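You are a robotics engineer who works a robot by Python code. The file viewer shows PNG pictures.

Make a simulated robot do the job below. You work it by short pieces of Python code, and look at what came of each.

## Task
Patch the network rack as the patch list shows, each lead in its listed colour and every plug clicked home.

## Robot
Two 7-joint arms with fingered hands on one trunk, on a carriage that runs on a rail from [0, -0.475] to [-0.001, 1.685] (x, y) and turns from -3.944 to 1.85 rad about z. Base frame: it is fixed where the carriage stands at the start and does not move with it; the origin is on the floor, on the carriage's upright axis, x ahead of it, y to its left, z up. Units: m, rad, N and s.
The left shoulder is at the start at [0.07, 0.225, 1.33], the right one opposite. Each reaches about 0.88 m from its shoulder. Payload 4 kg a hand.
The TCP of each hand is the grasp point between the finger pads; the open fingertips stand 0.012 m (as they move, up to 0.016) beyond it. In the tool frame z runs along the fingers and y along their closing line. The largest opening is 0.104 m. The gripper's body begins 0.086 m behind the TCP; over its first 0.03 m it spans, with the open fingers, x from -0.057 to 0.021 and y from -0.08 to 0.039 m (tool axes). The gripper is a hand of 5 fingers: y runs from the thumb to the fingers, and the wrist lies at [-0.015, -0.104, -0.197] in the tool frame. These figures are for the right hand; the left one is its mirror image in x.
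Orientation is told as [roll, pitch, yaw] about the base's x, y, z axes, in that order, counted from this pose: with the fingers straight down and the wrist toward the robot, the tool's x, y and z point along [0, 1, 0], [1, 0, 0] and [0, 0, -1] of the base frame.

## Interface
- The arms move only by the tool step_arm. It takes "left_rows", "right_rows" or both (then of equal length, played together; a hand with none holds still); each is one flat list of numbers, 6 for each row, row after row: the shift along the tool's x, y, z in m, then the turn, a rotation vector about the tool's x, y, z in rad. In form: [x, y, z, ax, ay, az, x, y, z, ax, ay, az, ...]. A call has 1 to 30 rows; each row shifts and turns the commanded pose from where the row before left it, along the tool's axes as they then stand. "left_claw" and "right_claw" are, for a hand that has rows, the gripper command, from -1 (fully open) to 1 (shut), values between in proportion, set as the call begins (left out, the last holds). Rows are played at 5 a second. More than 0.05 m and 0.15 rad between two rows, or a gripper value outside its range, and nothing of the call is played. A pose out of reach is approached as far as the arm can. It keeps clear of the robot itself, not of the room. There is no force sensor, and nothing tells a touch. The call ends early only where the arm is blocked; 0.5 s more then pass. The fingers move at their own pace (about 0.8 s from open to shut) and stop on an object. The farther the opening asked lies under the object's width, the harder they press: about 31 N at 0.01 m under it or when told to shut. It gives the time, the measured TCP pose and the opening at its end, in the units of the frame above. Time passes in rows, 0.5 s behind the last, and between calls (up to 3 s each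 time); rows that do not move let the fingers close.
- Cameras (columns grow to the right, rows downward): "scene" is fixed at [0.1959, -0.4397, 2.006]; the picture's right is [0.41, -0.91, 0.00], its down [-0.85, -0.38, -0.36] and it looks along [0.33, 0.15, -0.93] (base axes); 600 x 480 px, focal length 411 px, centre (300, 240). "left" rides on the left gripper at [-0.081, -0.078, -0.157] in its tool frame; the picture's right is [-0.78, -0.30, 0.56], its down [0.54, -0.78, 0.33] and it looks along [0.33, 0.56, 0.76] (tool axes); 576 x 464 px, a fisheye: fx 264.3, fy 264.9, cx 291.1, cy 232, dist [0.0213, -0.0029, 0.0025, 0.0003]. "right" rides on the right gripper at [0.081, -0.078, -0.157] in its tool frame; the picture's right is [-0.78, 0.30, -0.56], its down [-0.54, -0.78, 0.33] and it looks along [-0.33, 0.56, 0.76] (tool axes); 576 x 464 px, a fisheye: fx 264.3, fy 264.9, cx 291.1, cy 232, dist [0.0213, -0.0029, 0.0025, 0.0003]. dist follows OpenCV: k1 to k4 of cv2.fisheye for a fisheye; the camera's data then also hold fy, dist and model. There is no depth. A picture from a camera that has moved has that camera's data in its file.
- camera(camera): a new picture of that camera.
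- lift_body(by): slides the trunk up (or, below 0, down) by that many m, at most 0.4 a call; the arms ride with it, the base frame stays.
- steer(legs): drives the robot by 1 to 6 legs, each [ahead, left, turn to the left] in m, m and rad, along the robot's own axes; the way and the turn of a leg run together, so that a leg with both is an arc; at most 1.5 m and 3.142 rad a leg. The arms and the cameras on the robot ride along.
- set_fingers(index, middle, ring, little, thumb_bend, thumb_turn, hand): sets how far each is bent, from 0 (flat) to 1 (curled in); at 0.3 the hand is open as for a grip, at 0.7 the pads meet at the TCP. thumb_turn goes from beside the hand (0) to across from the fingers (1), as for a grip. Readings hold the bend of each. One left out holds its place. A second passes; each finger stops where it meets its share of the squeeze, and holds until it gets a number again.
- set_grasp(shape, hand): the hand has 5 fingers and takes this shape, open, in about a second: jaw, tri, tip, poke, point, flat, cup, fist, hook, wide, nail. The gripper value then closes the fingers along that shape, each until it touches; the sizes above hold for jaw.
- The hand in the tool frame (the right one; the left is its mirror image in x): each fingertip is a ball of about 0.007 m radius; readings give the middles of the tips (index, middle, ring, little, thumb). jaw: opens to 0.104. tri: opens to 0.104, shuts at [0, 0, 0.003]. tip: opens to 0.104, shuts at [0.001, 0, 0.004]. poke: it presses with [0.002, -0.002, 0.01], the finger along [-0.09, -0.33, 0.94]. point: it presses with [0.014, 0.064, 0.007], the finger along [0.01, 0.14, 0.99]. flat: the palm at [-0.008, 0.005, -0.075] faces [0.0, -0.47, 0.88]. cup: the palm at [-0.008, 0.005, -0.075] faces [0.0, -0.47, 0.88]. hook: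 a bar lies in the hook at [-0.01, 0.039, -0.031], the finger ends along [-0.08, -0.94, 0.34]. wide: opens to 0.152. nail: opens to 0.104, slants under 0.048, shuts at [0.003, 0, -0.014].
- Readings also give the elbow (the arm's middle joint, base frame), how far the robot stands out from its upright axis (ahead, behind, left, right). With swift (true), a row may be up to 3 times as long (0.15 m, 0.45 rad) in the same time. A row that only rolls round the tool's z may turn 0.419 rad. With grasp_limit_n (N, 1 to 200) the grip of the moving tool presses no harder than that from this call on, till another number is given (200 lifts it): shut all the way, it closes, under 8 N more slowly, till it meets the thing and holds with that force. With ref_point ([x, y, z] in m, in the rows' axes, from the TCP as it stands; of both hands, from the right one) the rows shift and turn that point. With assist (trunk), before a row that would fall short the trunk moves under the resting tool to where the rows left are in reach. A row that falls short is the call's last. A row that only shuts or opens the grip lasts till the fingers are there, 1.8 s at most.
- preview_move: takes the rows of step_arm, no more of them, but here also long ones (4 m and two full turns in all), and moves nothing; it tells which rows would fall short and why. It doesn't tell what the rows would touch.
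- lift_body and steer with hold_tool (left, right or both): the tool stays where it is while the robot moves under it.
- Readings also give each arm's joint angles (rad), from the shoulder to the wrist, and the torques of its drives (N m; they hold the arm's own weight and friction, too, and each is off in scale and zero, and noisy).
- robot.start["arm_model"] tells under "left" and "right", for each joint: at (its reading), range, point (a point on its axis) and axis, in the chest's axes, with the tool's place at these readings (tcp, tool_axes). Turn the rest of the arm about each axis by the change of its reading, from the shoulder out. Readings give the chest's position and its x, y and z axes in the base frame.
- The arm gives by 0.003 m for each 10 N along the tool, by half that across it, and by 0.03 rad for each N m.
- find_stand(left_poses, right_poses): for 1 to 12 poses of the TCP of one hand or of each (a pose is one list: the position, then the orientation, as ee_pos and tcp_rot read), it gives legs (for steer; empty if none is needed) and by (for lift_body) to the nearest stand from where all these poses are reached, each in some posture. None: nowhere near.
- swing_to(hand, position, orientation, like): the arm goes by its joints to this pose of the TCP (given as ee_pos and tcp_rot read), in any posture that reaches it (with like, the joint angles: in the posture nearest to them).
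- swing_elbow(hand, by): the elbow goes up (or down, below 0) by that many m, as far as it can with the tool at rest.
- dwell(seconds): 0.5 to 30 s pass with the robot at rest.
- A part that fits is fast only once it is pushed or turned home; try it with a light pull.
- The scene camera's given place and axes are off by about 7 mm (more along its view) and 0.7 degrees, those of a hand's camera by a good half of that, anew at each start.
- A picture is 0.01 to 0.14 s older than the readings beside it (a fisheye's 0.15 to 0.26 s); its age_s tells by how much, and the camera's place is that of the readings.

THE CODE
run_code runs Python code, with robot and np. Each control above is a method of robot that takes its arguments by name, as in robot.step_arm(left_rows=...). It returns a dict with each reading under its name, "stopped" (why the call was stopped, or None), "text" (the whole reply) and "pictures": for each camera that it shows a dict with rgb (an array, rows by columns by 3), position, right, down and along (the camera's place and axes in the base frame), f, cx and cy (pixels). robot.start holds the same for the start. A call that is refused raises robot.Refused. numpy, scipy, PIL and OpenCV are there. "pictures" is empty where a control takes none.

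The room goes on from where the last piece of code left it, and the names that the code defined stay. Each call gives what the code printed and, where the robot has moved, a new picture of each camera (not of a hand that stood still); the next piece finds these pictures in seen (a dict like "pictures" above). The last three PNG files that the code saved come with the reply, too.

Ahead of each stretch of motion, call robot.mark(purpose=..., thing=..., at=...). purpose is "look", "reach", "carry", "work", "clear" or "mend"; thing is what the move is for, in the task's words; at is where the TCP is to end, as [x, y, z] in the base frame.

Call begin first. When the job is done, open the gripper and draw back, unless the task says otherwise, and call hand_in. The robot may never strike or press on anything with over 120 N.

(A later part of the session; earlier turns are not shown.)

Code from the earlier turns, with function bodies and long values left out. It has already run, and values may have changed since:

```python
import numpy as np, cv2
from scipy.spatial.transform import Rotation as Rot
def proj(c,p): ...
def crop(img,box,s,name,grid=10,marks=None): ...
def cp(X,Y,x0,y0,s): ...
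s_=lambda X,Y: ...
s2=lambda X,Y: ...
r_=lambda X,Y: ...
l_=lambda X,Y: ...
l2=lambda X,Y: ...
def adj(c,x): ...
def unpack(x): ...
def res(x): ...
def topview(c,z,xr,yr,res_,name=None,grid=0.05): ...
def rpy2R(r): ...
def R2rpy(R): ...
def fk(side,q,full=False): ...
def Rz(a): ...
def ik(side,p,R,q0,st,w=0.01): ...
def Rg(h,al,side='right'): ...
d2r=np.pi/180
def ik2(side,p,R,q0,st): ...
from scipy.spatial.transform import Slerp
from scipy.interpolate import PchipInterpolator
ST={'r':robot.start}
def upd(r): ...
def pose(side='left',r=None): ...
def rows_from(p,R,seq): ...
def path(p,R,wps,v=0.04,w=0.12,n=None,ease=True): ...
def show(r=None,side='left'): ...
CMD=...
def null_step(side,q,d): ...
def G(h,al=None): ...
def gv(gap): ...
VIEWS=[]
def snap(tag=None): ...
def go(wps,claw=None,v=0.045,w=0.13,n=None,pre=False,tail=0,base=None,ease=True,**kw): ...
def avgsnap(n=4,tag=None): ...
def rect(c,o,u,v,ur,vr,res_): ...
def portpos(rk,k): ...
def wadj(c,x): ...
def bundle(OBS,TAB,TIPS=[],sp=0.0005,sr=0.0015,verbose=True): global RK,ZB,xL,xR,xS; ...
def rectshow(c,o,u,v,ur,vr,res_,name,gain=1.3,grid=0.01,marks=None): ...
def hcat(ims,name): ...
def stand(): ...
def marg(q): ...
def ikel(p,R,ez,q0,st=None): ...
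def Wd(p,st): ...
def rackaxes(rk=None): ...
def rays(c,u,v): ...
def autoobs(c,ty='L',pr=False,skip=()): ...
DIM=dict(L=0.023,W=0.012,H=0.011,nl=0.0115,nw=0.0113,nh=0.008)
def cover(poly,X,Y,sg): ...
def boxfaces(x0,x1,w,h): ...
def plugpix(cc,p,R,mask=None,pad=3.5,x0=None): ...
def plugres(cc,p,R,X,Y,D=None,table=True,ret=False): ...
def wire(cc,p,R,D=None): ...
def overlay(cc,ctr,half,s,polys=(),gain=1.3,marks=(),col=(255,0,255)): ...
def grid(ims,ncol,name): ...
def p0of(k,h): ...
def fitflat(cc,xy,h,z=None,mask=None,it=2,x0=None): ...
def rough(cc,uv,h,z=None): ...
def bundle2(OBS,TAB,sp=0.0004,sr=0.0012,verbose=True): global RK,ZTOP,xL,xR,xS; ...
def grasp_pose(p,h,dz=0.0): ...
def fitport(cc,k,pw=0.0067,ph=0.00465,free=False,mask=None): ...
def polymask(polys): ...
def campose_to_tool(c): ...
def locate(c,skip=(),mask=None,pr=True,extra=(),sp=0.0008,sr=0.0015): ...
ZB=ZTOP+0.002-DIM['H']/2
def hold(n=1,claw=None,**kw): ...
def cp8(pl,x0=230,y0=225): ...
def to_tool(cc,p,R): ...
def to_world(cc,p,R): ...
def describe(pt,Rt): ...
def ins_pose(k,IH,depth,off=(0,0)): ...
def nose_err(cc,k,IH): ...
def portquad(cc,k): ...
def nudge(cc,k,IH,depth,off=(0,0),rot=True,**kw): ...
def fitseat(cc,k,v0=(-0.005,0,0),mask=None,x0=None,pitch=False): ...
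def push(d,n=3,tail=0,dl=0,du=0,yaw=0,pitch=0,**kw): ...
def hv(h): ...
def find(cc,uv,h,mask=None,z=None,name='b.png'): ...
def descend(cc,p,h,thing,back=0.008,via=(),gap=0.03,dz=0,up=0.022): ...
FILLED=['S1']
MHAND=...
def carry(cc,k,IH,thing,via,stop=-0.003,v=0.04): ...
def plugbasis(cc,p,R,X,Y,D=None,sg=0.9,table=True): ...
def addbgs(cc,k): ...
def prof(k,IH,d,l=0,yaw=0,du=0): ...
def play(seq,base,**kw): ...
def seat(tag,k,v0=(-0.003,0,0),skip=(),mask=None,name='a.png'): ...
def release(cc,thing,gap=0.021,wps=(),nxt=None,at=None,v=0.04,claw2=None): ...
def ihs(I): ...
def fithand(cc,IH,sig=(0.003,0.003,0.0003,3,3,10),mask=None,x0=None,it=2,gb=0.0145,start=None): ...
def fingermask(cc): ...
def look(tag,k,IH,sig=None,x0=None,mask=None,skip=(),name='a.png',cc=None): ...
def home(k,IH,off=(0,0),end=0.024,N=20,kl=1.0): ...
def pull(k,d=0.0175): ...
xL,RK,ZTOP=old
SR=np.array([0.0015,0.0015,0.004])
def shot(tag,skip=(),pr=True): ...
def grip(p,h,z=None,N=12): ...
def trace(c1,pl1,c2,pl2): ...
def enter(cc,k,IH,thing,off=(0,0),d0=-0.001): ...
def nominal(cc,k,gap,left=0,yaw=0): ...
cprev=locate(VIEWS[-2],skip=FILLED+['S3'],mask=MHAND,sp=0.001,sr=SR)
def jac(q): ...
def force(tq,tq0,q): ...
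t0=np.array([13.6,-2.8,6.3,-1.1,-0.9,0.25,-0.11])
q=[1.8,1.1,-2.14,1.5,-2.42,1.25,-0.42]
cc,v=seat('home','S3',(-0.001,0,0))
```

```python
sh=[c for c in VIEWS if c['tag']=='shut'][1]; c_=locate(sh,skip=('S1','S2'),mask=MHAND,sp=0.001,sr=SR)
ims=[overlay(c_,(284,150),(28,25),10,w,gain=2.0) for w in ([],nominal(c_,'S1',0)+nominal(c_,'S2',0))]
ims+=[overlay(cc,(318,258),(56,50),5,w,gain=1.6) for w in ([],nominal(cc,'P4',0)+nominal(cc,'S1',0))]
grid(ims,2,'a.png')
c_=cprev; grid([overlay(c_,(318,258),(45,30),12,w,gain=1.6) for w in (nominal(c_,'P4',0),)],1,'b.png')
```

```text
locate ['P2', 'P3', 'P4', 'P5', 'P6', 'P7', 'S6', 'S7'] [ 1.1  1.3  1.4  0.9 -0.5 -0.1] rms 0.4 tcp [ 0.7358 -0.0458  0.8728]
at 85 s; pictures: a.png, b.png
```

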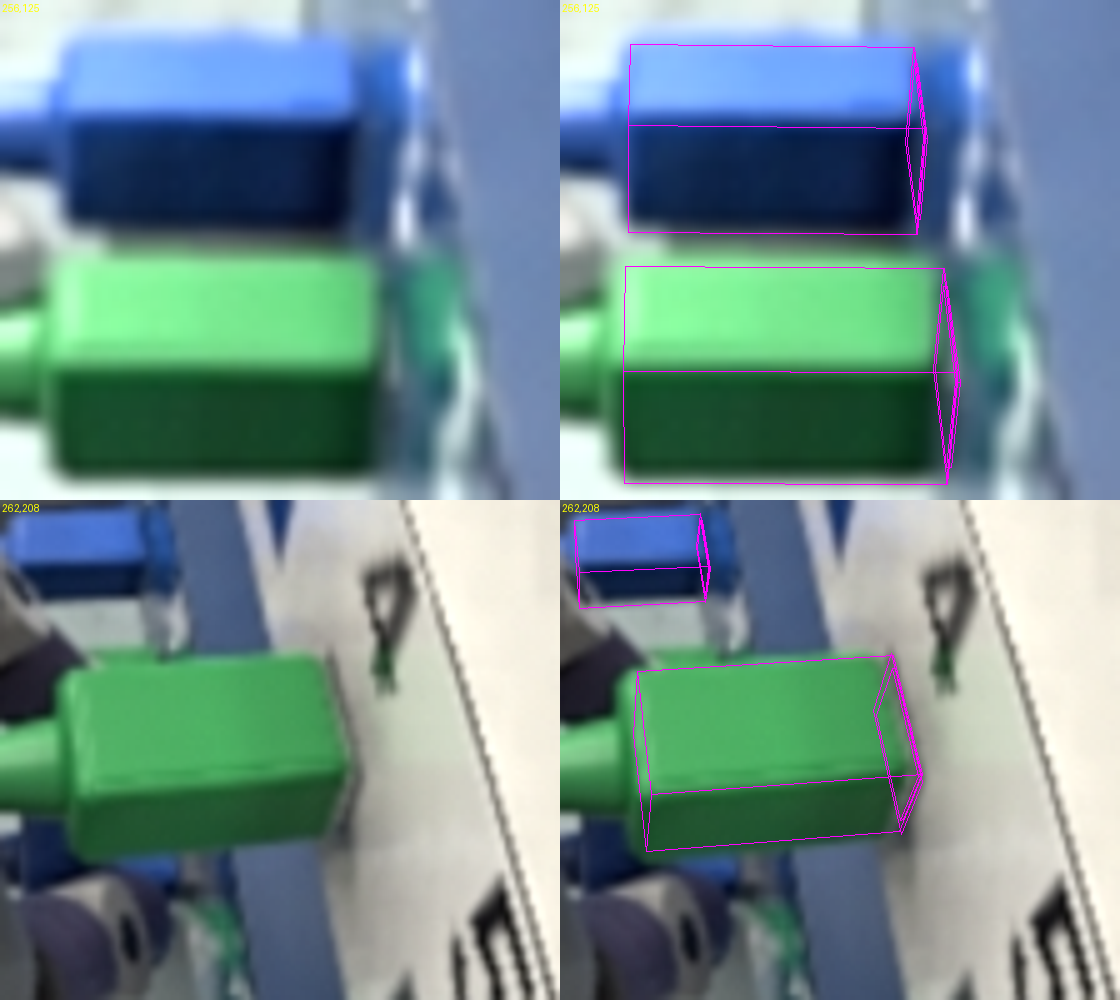

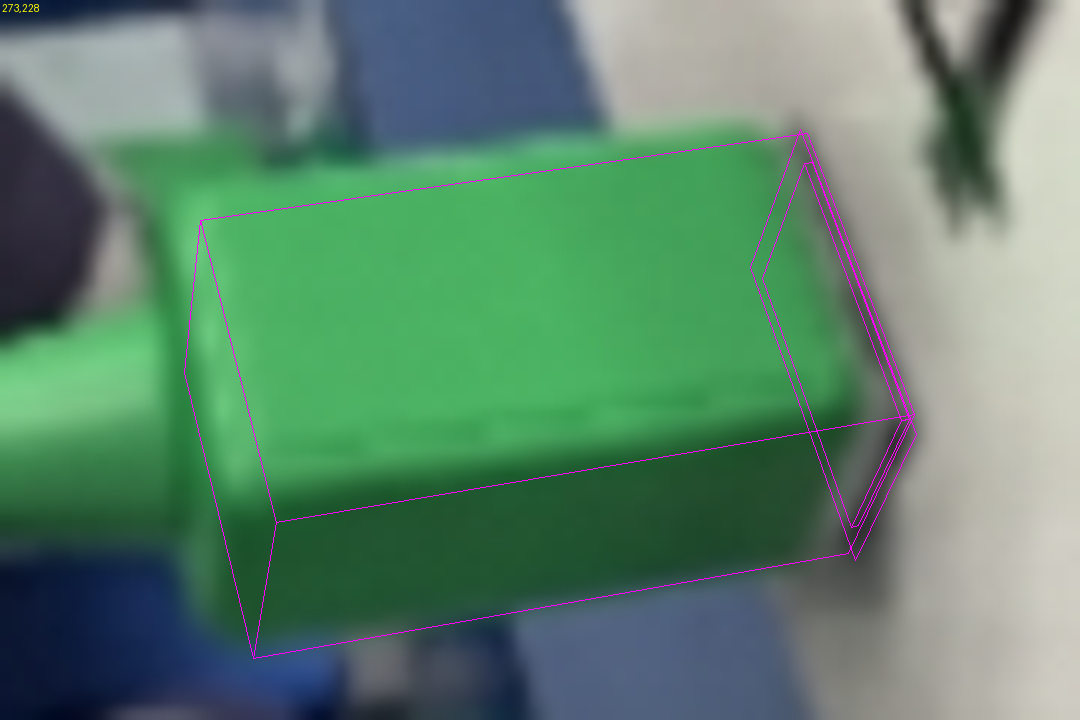

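```python
def F(t0_=None): return force(ST['r']['left_joint torques'],t0 if t0_ is None else t0_,ST['r']['left_joint angles'])
def tips(): t=np.array(ST['r']['left_fingertips'])*1000; return t[0].round(1),t[4].round(1)
push(0.003,3,dl=-0.005,yaw=-2)
cc,v=seat('home','S3',(-0.001,0,0)); print(tips(),F())
grid([overlay(cc,(292,280),(28,22),10,w,gain=2.2) for w in ([],nominal(cc,'S3',0.0))],2,'a.png')
```

```text
rows 3 err mm [-10.2   7.9  -0.7] mrad [ 6. -4. 10.] gap 0.0051 q [ 1.77  0.94 -2.11  1.47 -2.34  1.42 -0.29] t 85.7
  seat S3 gap mm 2.2 left 0.3 yaw -7.3 fit 1.79
  tcp rel port [-9.2 -5.1 11.3] cmd [ -0.9 -12.7  10.6] tq [-2.32, -3.02, -0.16] gap 0.0051
(array([ 0. , 16.5,  3.9]), array([ 7.2, -4.9, -0.5])) [14.6 -6.7 -0.1]
at 86 s; pictures: scene, a.png
```

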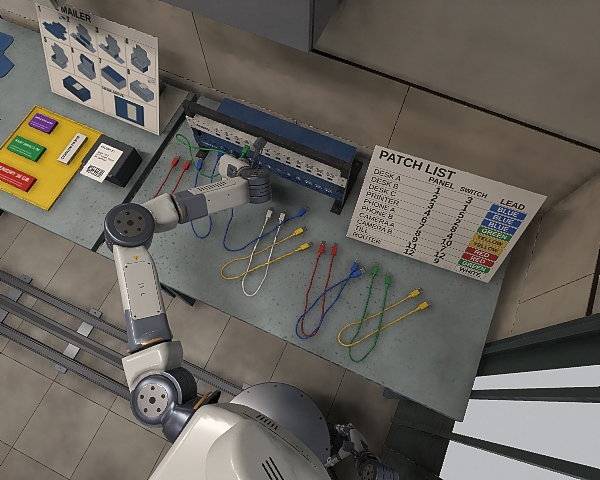

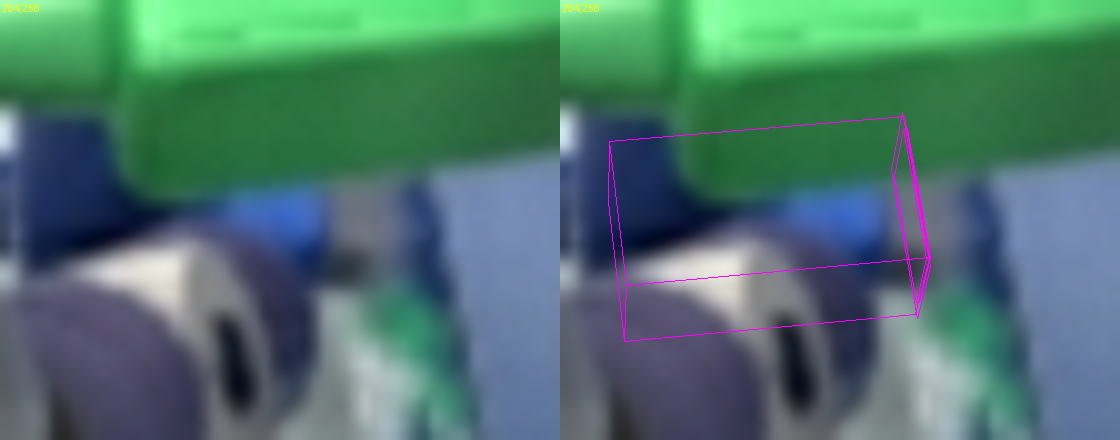

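```python
def relpose(k,x,l,u_,yaw=0,al=None):
    u,n,up=rackaxes(); return portpos(RK,k)+n*x/1000-u*l/1000+up*u_/1000,G(RK[3]/d2r+yaw,al)
robot.mark(purpose='mend',thing='blue plug not yet home in switch port 3',at=[float(a) for a in relpose('S3',-31,0,3.3)[0]])
play([relpose('S3',-8,-5,10,5),relpose('S3',-13,-1,9,3)],CMD['left'],left_claw=1.0,grasp_limit_n=12)
play([relpose('S3',-13,0,9,3)]*2+[relpose('S3',-24,0,6,3),relpose('S3',-35,0,3.5,3),relpose('S3',-38,0,3.3,3)],CMD['left'],left_claw=gv(0.019))
def rearlook(tag,k,gap=0,ctr=(312,278),name='a.png'):
    cc=shot(tag,skip=(k,),pr=False); p,R=cc['tool']; u,n,up=rackaxes(); d=p-portpos(RK,k); dc=CMD['left'][0]-portpos(RK,k)
    print('  tcp rel port',(np.array([d@n,-d@u,d@up])*1000).round(1),'cmd',(np.array([dc@n,-dc@u,dc@up])*1000).round(1),'F',F(),'tips',tips(),'gap',ST['r']['left_finger_gap'],'ports',len(cc['obs']))
    grid([overlay(cc,ctr,(40,30),7,w,gain=1.8) for w in ([],nominal(cc,k,gap))],2,name); return cc
cc=rearlook('rear','S3',0.003)
```

```text
tcp rel port [-38.4   0.3   2.8] cmd [-38.   -0.    3.3] F [-0.7 -0.1  0.1] tips (array([ 0.1, 15.4,  5.1]), array([  0.3, -16.7,   2.3])) gap 0.0205 ports 9
at 89 s; pictures: scene, left, a.png
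```

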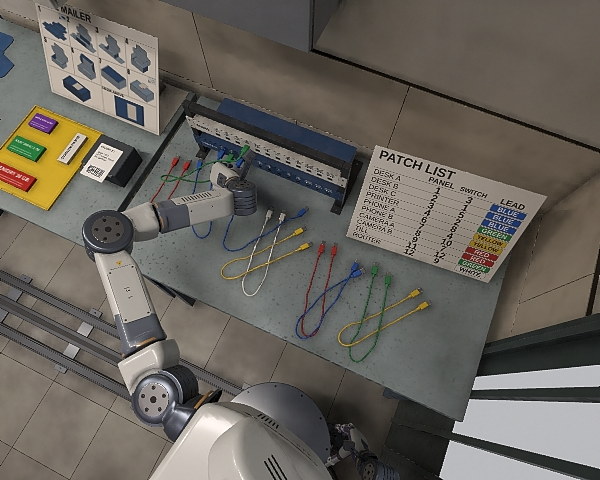

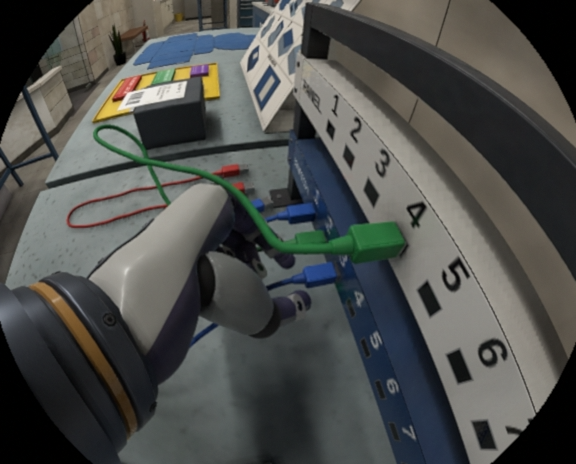

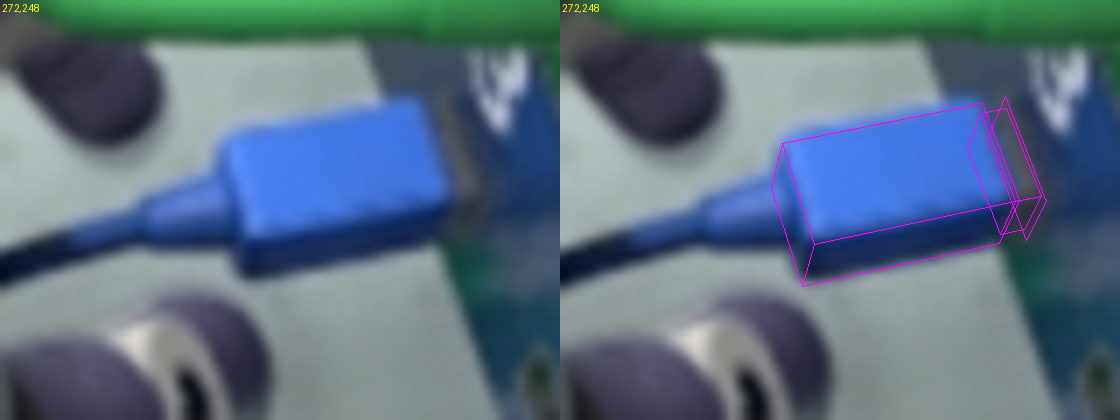

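```python
play([relpose('S3',-38,0,3.3,3)]*2+[relpose('S3',-34,0,3.3,3),relpose('S3',-30,-1.5,3.3,3)],cc['tool'],left_claw=gv(0.002),grasp_limit_n=20)
cc=rearlook('rear','S3',0.003)
```

```text
tcp rel port [-34.8   0.7   4.3] cmd [-30.   -1.5   3.3] F [ 6.8 -1.9  1.3] tips (array([-1.2,  9.1,  5.3]), array([ 0.4, -9.3,  3. ])) gap 0.0018 ports 10
at 90 s; pictures: scene, left, a.png
```

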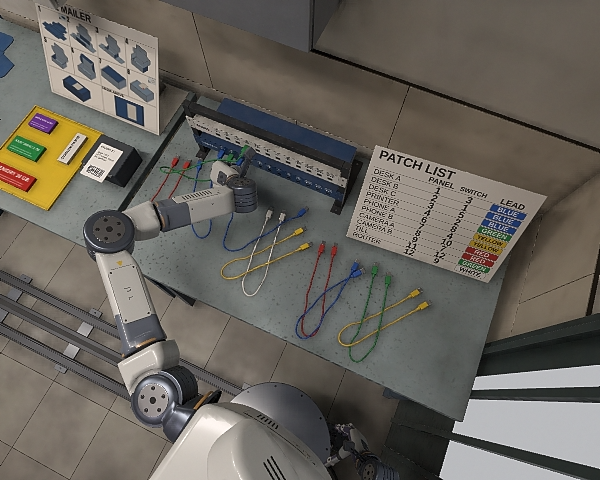

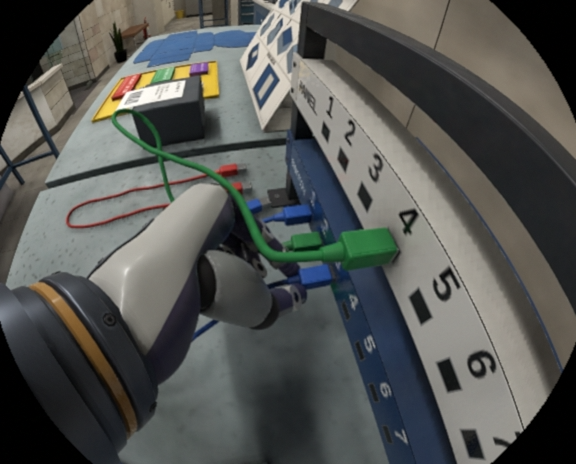

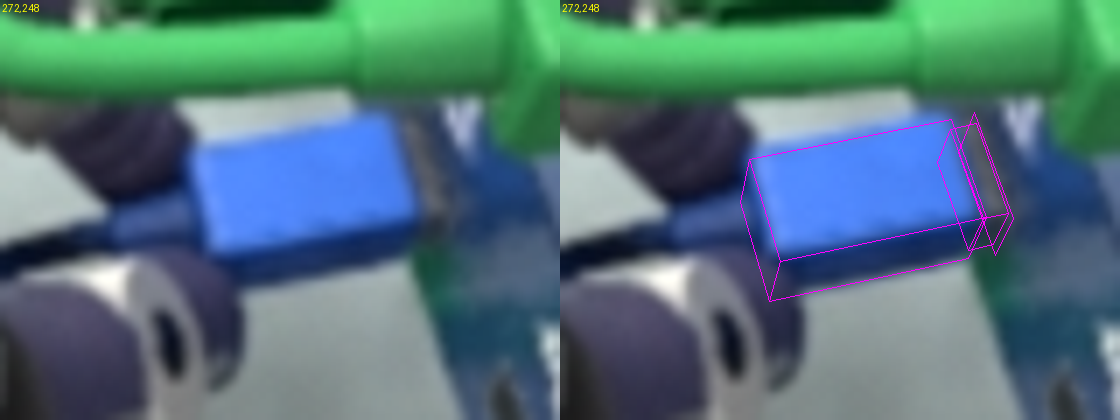

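```python
play([relpose('S3',-27,-3,2.8,3),relpose('S3',-24,-4.5,2.5,3),relpose('S3',-21.5,-5.5,2.5,3)],CMD['left'])
cc=rearlook('rear','S3',0.0005,ctr=(306,278))
```

```text
tcp rel port [-31.7  -1.    4.3] cmd [-21.5  -5.5   2.5] F [20.3 -2.7 -1.4] tips (array([-1.2,  9.1,  5.3]), array([ 2. , -6.7,  2.3])) gap 0.0007 ports 10
at 92 s; pictures: scene, a.png
```

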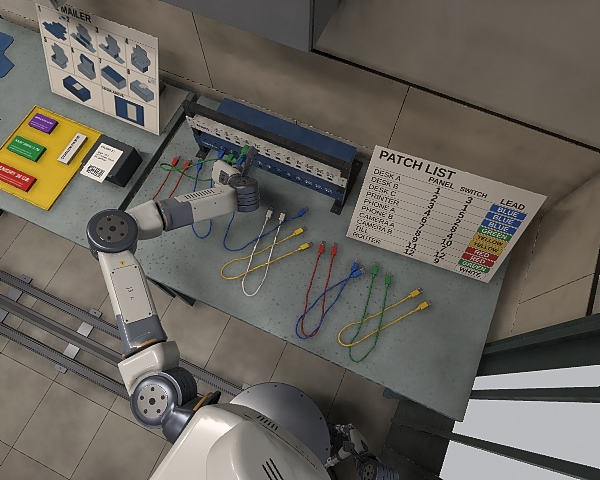

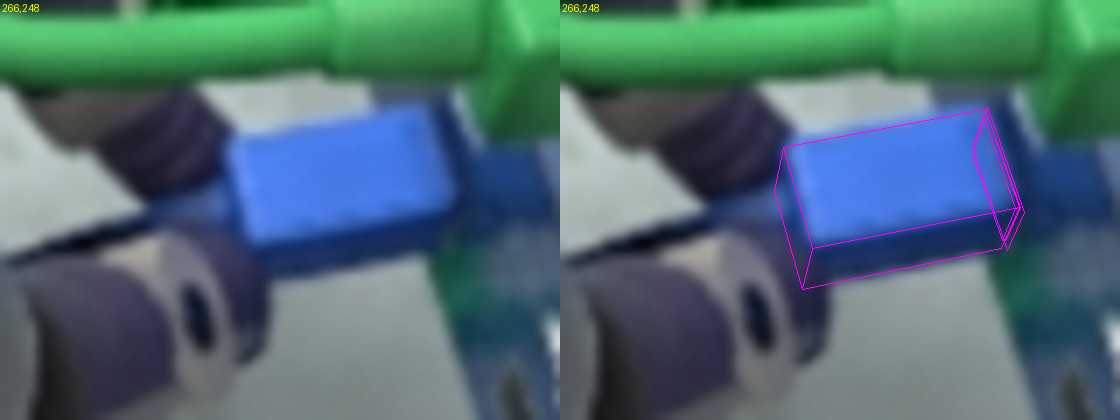

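```python
FILLED.append('S3')
robot.mark(purpose='work',thing='green plug in switch port 2, press home',at=[float(a) for a in relpose('S2',-31,0,3.3)[0]])
play([relpose('S3',-33,-0.5,3.5,3),relpose('S3',-36,0,4,3),relpose('S3',-38,0,14,3),relpose('S3',-39,8,21,3),relpose('S2',-39,-8,21,3),relpose('S2',-38,0,15,3),relpose('S2',-36.5,0,6,3),relpose('S2',-36,0,3.3,3)],CMD['left'],left_claw=gv(0.016))
cc=rearlook('rear','S2',0.001)
```

```text
tcp rel port [-35.6   0.9   3.4] cmd [-36.    0.    3.3] F [-0.8 -0.3  0.7] tips (array([-1.1, 15.2,  4. ]), array([  0.1, -16. ,   3.2])) gap 0.0162 ports 7
at 94 s; pictures: scene, left, a.png
```

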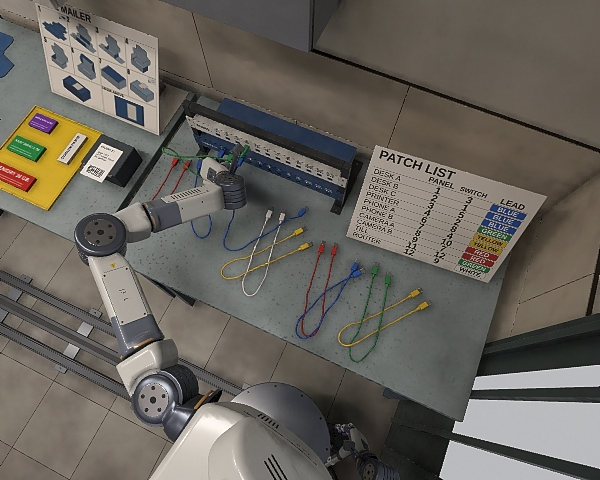

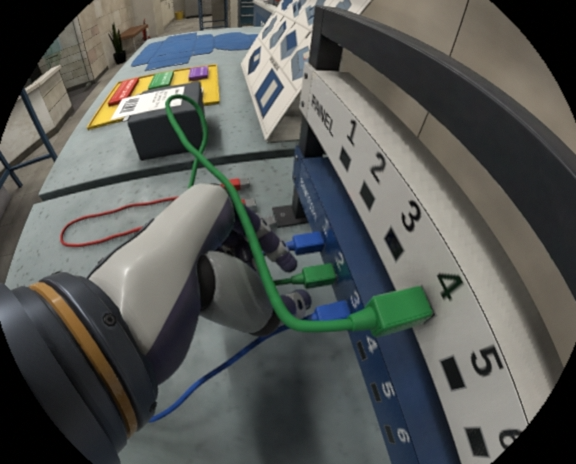

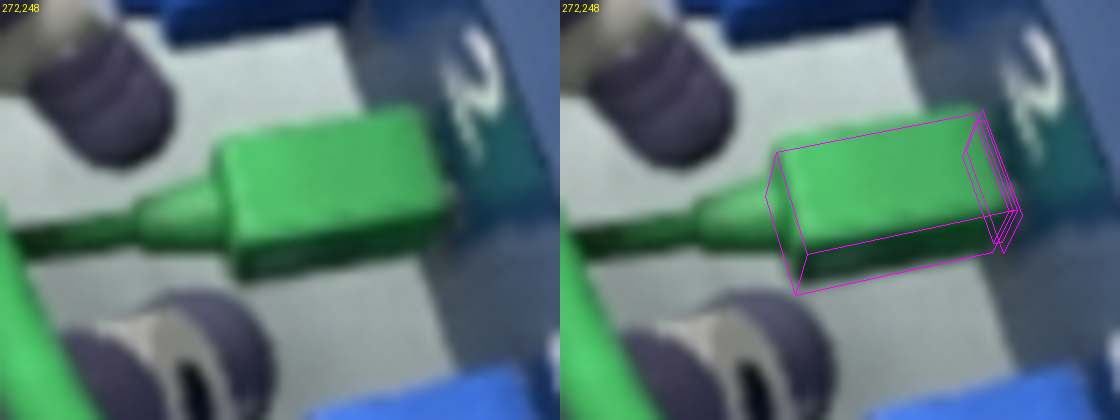

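```python
def rearpush(k,base,x0=-36,end=-21.5,wait=2):
    xs=np.linspace(x0,end,max(3,int(np.ceil((end-x0)/4)))+1)[1:]
    seq=[relpose(k,x0,0,3.3,3)]*wait+[relpose(k,x,-5.5*np.clip((x-x0-2)/(end-x0-2),0,1),3.3-0.8*(x-x0)/(end-x0),3) for x in xs]
    play(seq,base,left_claw=gv(0.002),grasp_limit_n=20)
rearpush('S2',cc['tool'])
cc=rearlook('rear','S2',0.0005,ctr=(306,278))
```

```text
tcp rel port [-31.7  -1.2   3.1] cmd [-21.5  -5.5   2.5] F [20.6 -4.3 -0. ] tips (array([-0.4,  8.9,  4.8]), array([ 2.5, -6.7,  1.3])) gap 0.0 ports 8
at 95 s; pictures: scene, left, a.png
```

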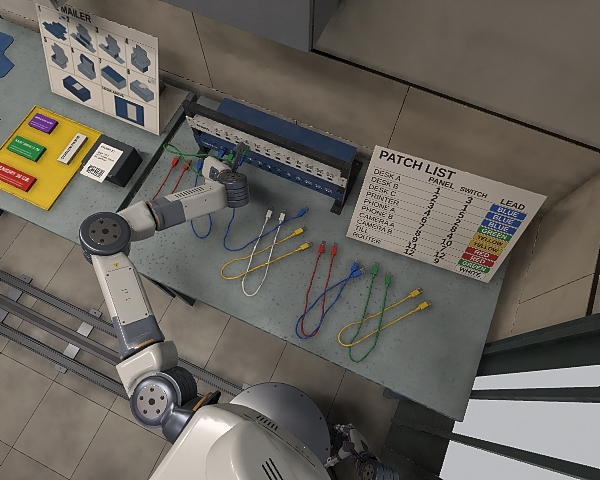

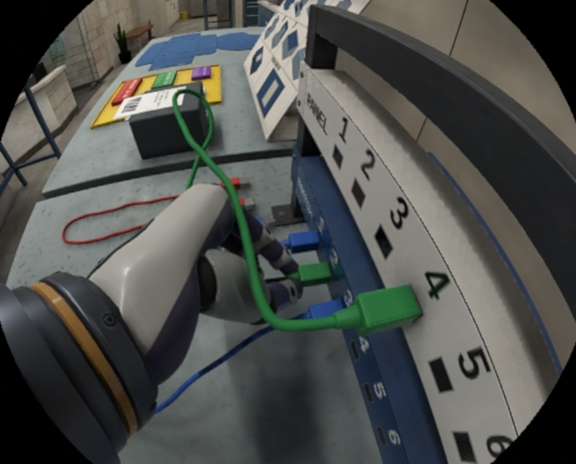

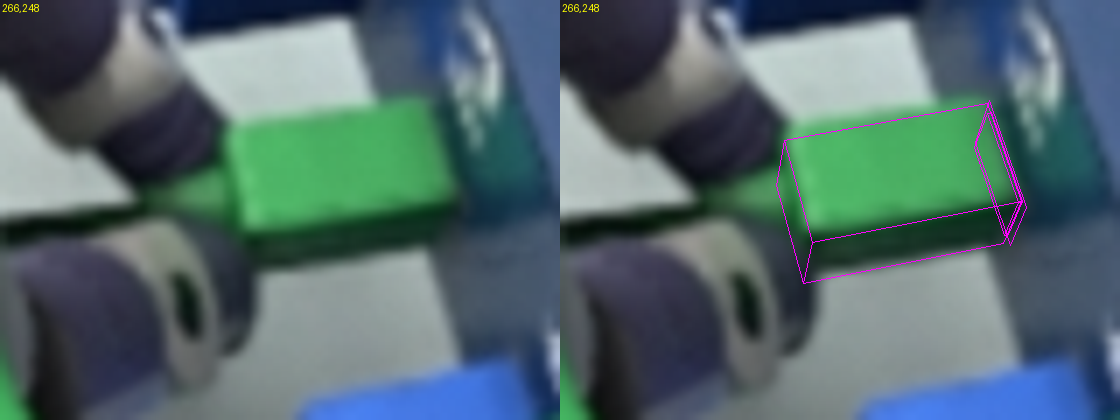

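```python
robot.mark(purpose='clear',thing='green plug in switch port 2',at=[float(a) for a in relpose('S5',-55,-20,30)[0]])
seq=[relpose('S2',-33,-0.5,3.5,3),relpose('S2',-37,0,5,3),relpose('S2',-42,0,17,3)]
seq+=path(*seq[-1],[relpose('S3',-52,0,26,2),relpose('S5',-58,-15,34,0),relpose('P6',-58,-5,0,0),relpose('P5',-50,0,30,2)],v=0.035)
play(seq,CMD['left'],left_claw=gv(0.018))
cc=shot('hov'); crop(cc['rgb'],(130,120,400,400),4,'a.png',grid=20)
```

```text
locate ['P1', 'P2', 'P3', 'P5', 'P6', 'P7', 'P8', 'P9', 'P10', 'S5', 'S6', 'S7', 'S8', 'S9', 'S10'] [ 1.6 -1.2 -1.3  0.7 -1.5  1.8] rms 0.48 tcp [ 0.689  -0.0756  1.0418]
at 98 s; pictures: scene, left, a.png
```

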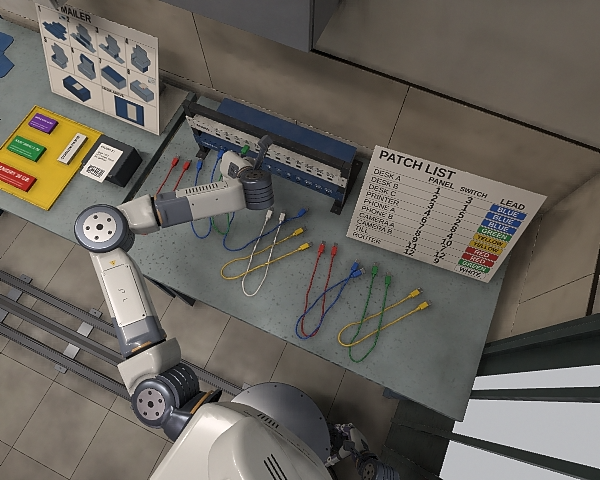

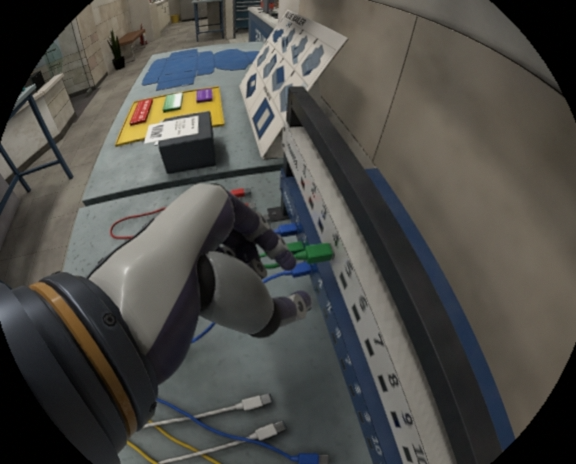

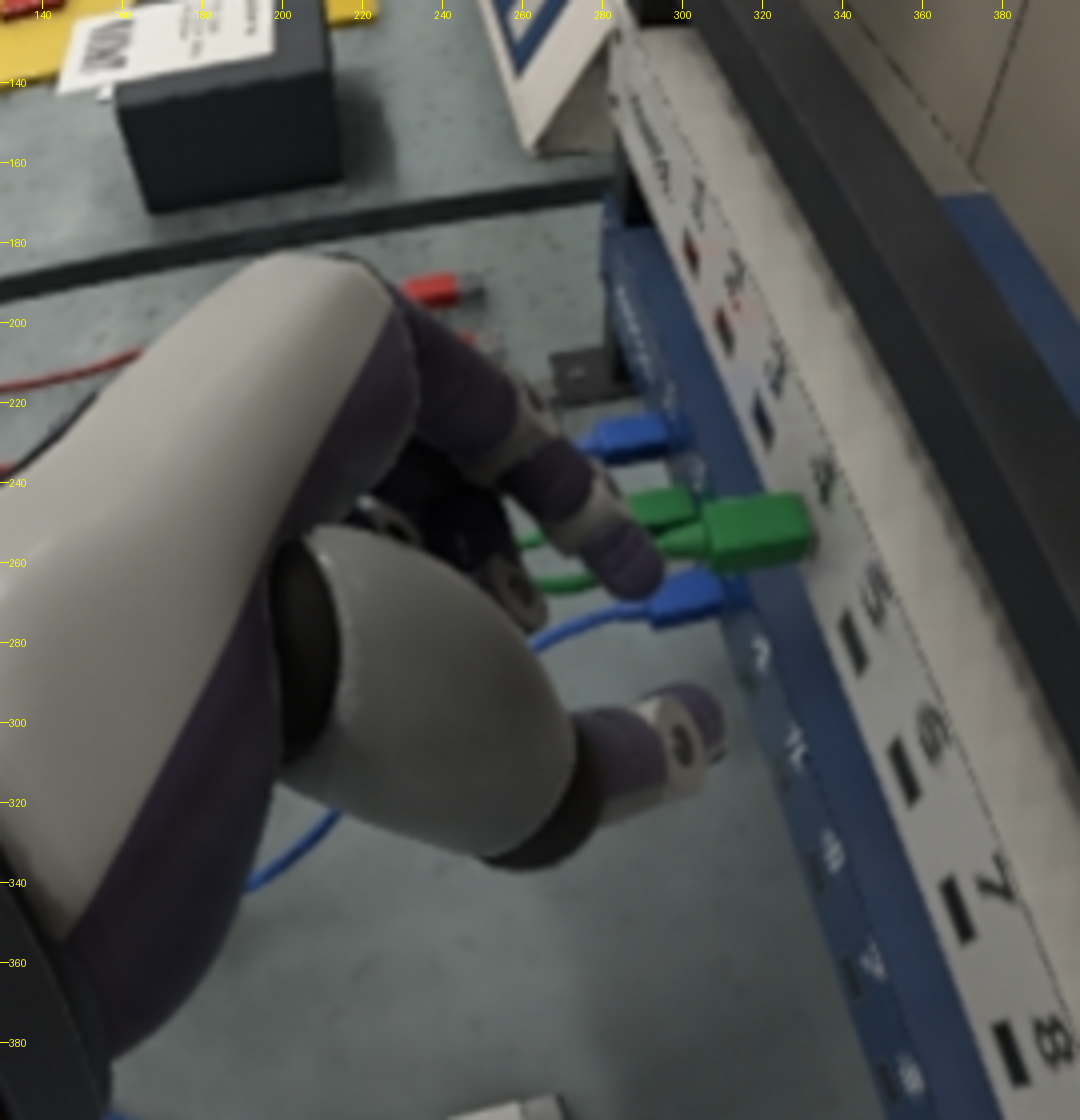

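```python
robot.mark(purpose='work',thing='green plug in panel port 4, press home',at=[float(a) for a in relpose('P4',-31,0,3.3)[0]])
play([relpose('P4',-44,-14,27,3),relpose('P4',-39,-1,20,3),relpose('P4',-37.5,0,9,3),relpose('P4',-36.5,0,3.3,3)],cc['tool'])
cc=rearlook('rear','P4',0.001,name='b.png')
d=cc['tool'][0]-relpose('P4',-36.5,0,3.3,3)[0]
if np.abs(d).max()<0.003:
    rearpush('P4',cc['tool'])
    cc=rearlook('rear','P4',0.0005,ctr=(306,278))
```

```text
tcp rel port [-36.3   1.7   9.8] cmd [-36.5  -0.    3.3] F [-0.2 -0.6  1. ] tips (array([-1.1, 15.8,  4.1]), array([  0.1, -16.5,   2.5])) gap 0.0211 ports 11
at 99 s; pictures: scene, left, b.png
```

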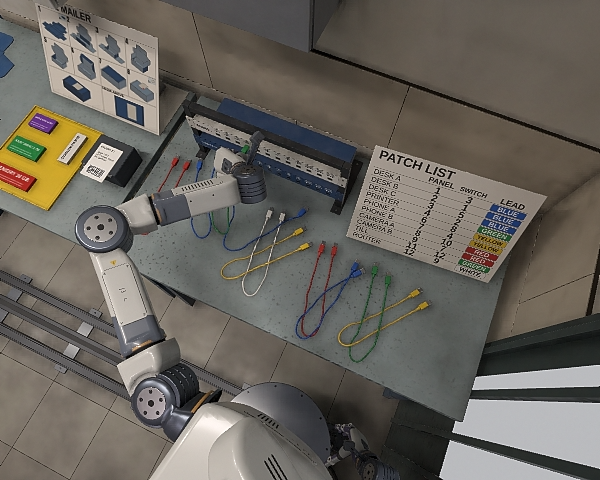

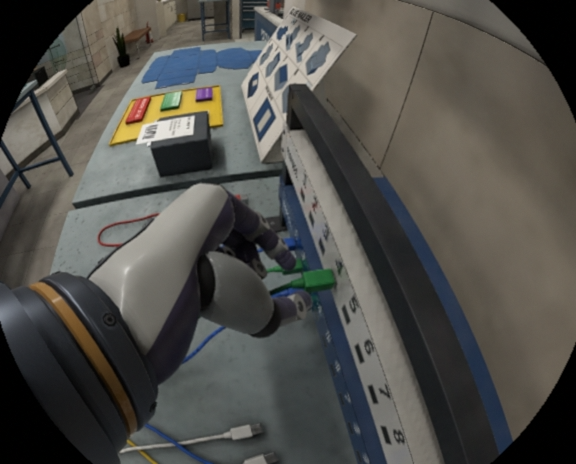

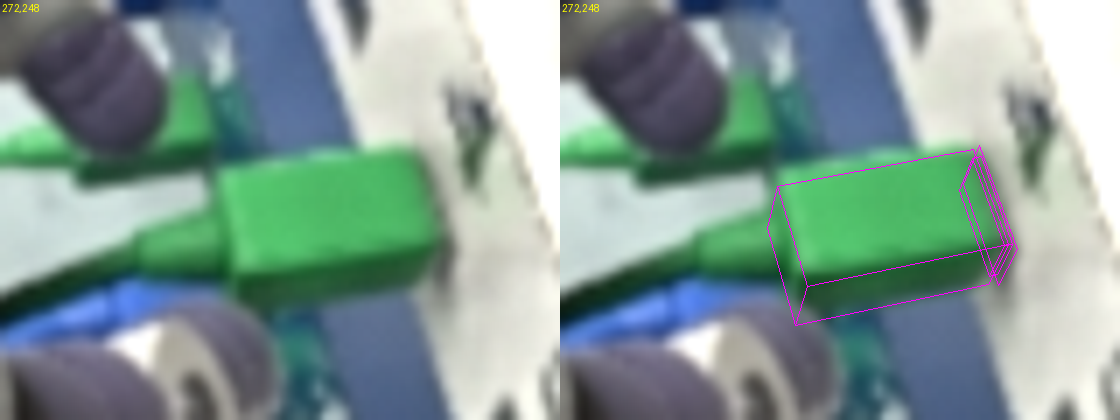

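```python
print(pose()[0]-relpose('P4',-36.5,0,3.3,3)[0],ST['r']['chest position'])
r=upd(robot.dwell(seconds=0.6)); print(pose()[0]-relpose('P4',-36.5,0,3.3,3)[0],r['chest position'])
cc=rearlook('rear','P4',0.001,name='b.png')
```

```text
[-0.0013951   0.00348244  0.00126826] [0.0, -0.4185, 1.1521]
[-0.0014951   0.00328244  0.00166826] [-0.0001, -0.4185, 1.1521]
  tcp rel port [-35.6   1.3   5.6] cmd [-36.5  -0.    3.3] F [-1.3 -0.9  1.4] tips (array([-1.1, 15.8,  4.1]), array([  0.1, -16.5,   2.5])) gap 0.0211 ports 11
at 100 s; pictures: scene, b.png
```

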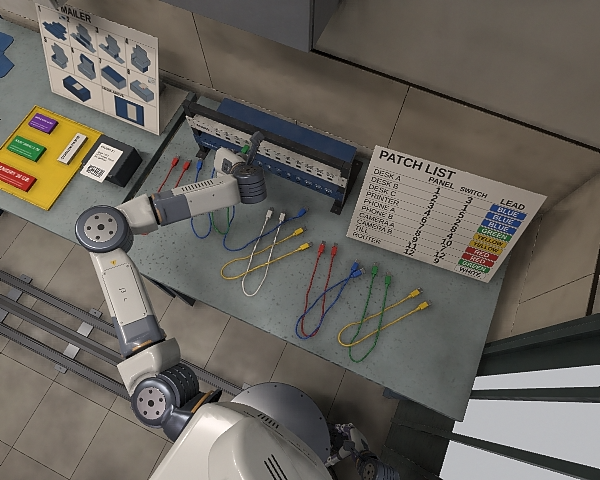

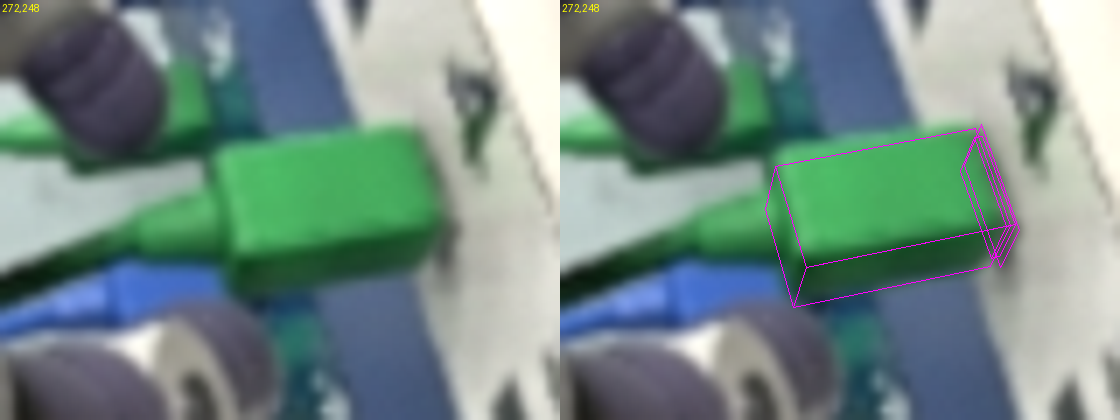

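```python
rearpush('P4',cc['tool']); hold(1)
cc=rearlook('rear','P4',0.0005,ctr=(306,278))
```

```text
gap 0.0056 tips [-0.0005, 0.0099, 0.0037] [0.0015, -0.0055, 0.0009] tq [19.17, -7.83, 10.14, -2.82, -3.45, -3.17, 0.28] t 102.4
  tcp rel port [-31.   -2.9   2.4] cmd [-21.5  -5.5   2.5] F [20.3 -3.4  2.6] tips (array([-0.5,  9.9,  3.7]), array([ 1.5, -5.5,  0.9])) gap 0.0056 ports 10
at 102 s; pictures: scene, left, a.png
```

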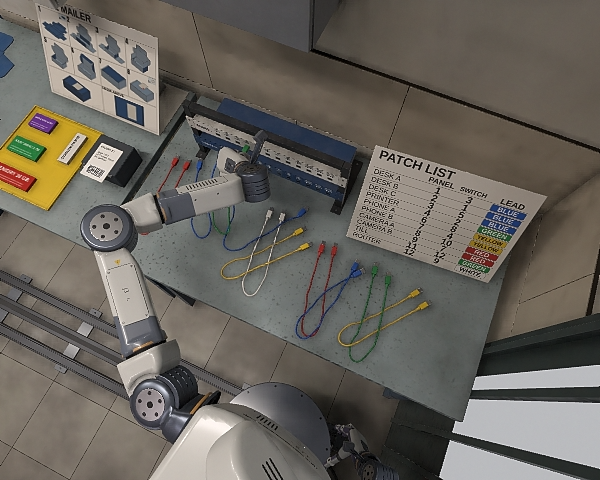

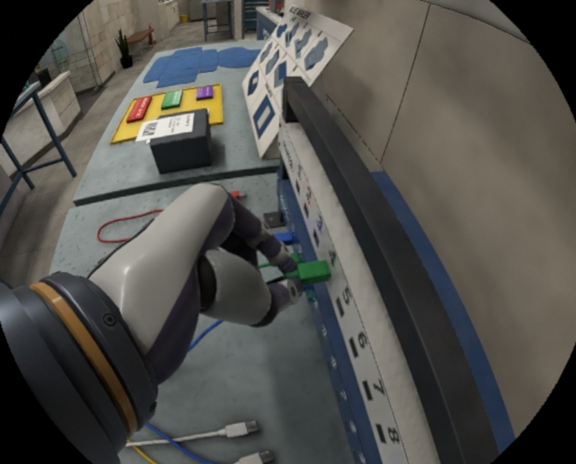

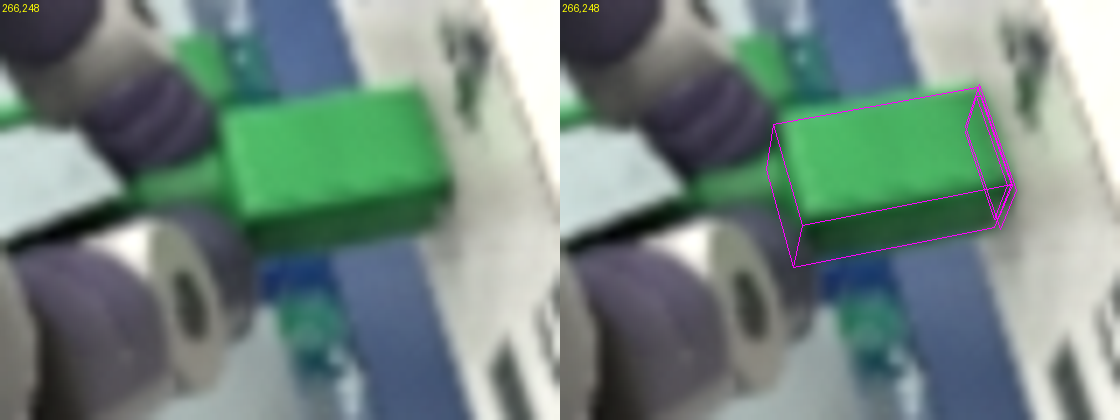

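```python
def leave(k,thing,wps,nxt,at,gap=0.02,v=0.04,rise=24):
    robot.mark(purpose='clear',thing=thing,at=[float(a) for a in relpose(k,-46,0,rise)[0]])
    play([relpose(k,-33,-0.5,3.5,3),relpose(k,-37,0,4.5,3)],CMD['left'],left_claw=gv(gap),grasp_limit_n=12)
    robot.mark(purpose='reach',thing=nxt,at=[float(a) for a in at])
    seq=[relpose(k,-40,0,rise*0.5,3),relpose(k,-46,0,rise,3)]; seq+=path(*seq[-1],list(wps),v=v,w=0.13); seq+=[seq[-1]]
    t=robot.preview_move(left_rows=rows_from(*CMD['left'],seq))['text']
    if 'every row is in reach' not in t: print(t); raise RuntimeError('reach')
    r=play(seq,CMD['left']); print('  rows',len(seq),'q',np.round(r['left_joint angles'],2),'el',r['left_elbow'],'t',r['clock'])
leave('P4','green plug in panel port 4',[(np.array([0.675,0.04,1.035]),G(15)),(np.array([0.648,0.095,0.95]),G(28))],'blue lead, other plug',[0.675,0.106,0.871])
cc=shot('hov'); crop(cc['rgb'],(180,150,480,440),3.5,'a.png',grid=20); print(proj(cc,[0.678,0.108,ZB]))
```

```text
rows 9 q [ 1.83  1.18 -2.11  1.57 -2.33  1.62 -0.22] el [0.2946, 0.073, 1.1823] t 105.3
  locate ['P1', 'P2'] [ 0.5 -2.1  5.1  0.  -0.4 -4.7] rms 0.56 tcp [0.6478 0.0958 0.9567]
[313.37270774 313.93867713]
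at 105 s; pictures: scene, left, a.png
```

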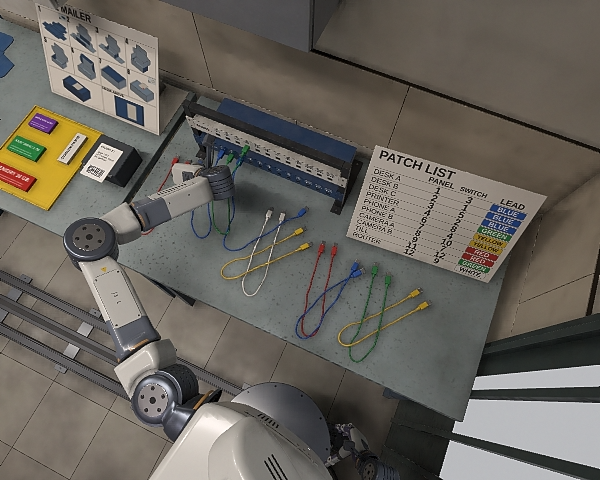

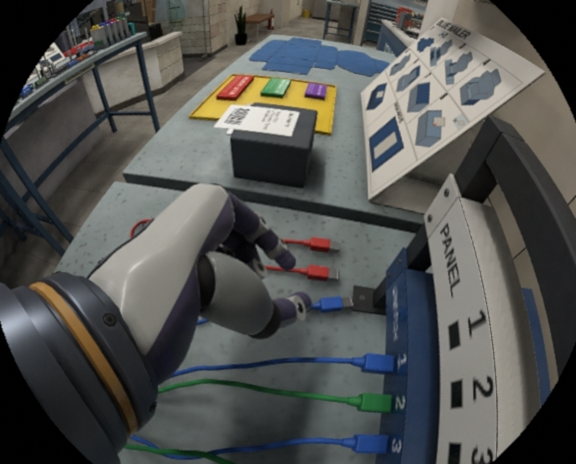

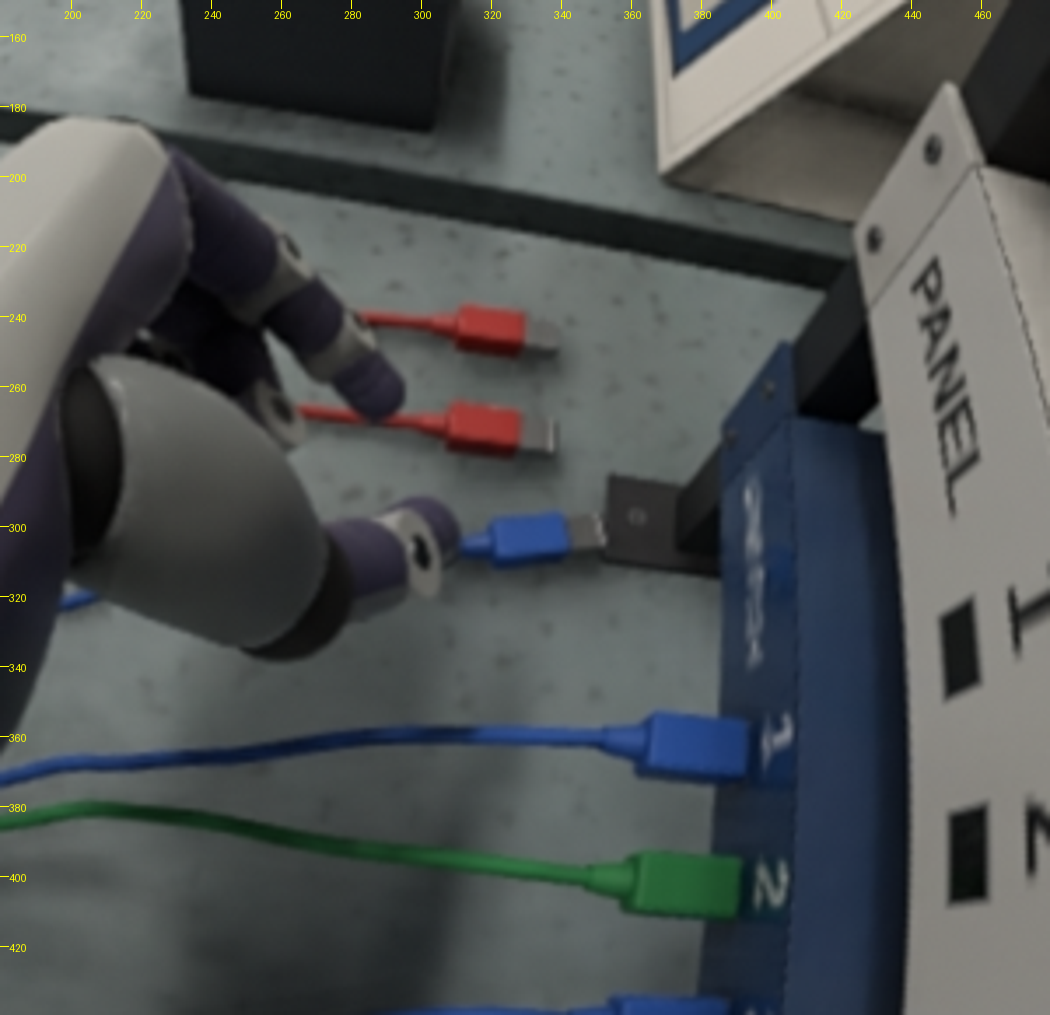

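```python
print(pose()[0],CMD['left'][0])
cc=shot('hov'); print(cc['age_s'])
pb1,hb1=find(cc,(330.5,303),22)
```

```text
[0.6452 0.0982 0.9508] [0.648 0.095 0.95 ]
  locate ['P1', 'P2'] [ 0.5 -2.1  5.1  0.  -0.4 -4.7] rms 0.56 tcp [0.6478 0.0958 0.9567]
0.213
  plug [0.7054 0.1261 0.8646] 17.4 fit 0.89
at 105 s; pictures: b.png
```

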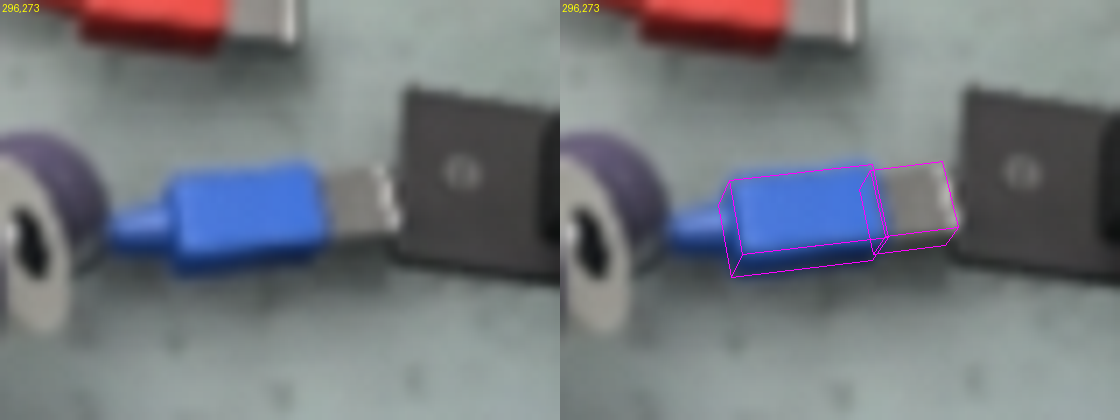

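```python
def path(p,R,wps,v=0.04,w=0.12,n=None,ease=True,soft=False):
    Ps=np.array([p]+[np.array(a,float) for a,b in wps]); Rs=[R]+[b for a,b in wps]
    seg=[max(np.linalg.norm(Ps[i+1]-Ps[i])/v,Rot.from_matrix(Rs[i].T@Rs[i+1]).magnitude()/w,1e-3) for i in range(len(wps))]
    T=np.r_[0,np.cumsum(seg)]
    f=PchipInterpolator(T,Ps) if len(wps)>1 else (lambda t:Ps[0]+(Ps[1]-Ps[0])*t/T[1])
    sl=Slerp(T,Rot.from_matrix(np.array(Rs)))
    N=n or int(np.ceil(T[-1]))+(1 if ease and T[-1]>1.5 else 0)+(2 if soft else 0)
    while True:
        wts=np.ones(N)
        if ease and N>2: wts[0]=.55; wts[-1]=.45
        if soft and N>3: wts[-3:]=[.6,.25,.06]
        ts=np.minimum(np.cumsum(wts)/wts.sum()*T[-1],T[-1])
        seq=[(f(t),sl(t).as_matrix()) for t in ts]
        a=np.reshape(rows_from(p,R,seq),(-1,6))
        if np.linalg.norm(a[:,:3],axis=1).max()<0.0495 and np.linalg.norm(a[:,3:],axis=1).max()<0.148: return seq
        N+=1
def check(seq,base):
    t=robot.preview_move(left_rows=rows_from(*base,seq[:30]))['text']
    if 'every row is in reach' not in t: print(t); raise RuntimeError('reach')
def leave(k,thing,wps,nxt,at,gap=0.02,v=0.04,rise=24):
    seq=[relpose(k,-40,0,rise*0.5,3),relpose(k,-46,0,rise,3)]; seq+=path(*seq[-1],list(wps),v=v,w=0.13,soft=True); seq+=[seq[-1]]
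    robot.mark(purpose='clear',thing=thing,at=[float(a) for a in relpose(k,-46,0,rise)[0]])
    play([relpose(k,-33,-0.5,3.5,3),relpose(k,-37,0,4.5,3)],CMD['left'],left_claw=gv(gap),grasp_limit_n=12)
    robot.mark(purpose='reach',thing=nxt,at=[float(a) for a in at])
    check(seq,CMD['left'])
    r=play(seq,CMD['left']); print('  rows',len(seq),'q',np.round(r['left_joint angles'],2),'el',r['left_elbow'],'t',r['clock'])
ZG=0.8697
cc['tool']=(CMD['left'][0]+[-0.001,0.001,0.0005],CMD['left'][1])
descend(cc,pb1,hb1,'blue lead, other plug',gap=0.024)
cc,IH=grip(pb1,hb1,N=13)
```

```text
down: err [-1.2  0.1  2.4] [6. 2. 2.] q [ 1.66  1.11 -2.16  1.36 -2.4   1.25 -0.25] gap 0.0234
  gap 0.0128 tips [-0.0023, 0.0097, 0.0038] [-0.0023, -0.014, 0.0018] tq [12.09, -0.77, 4.27, -1.57, -0.43, 0.61, -0.23] t 108.1
  moved [ 0.4 -1.3  0. ] -0.2 in hand [17.5 -0.  -7.4] [-0.2 -0.1 -0.4] 0.92 tcp z 0.8721 ports 1
at 108 s; pictures: scene, left, a.png
```

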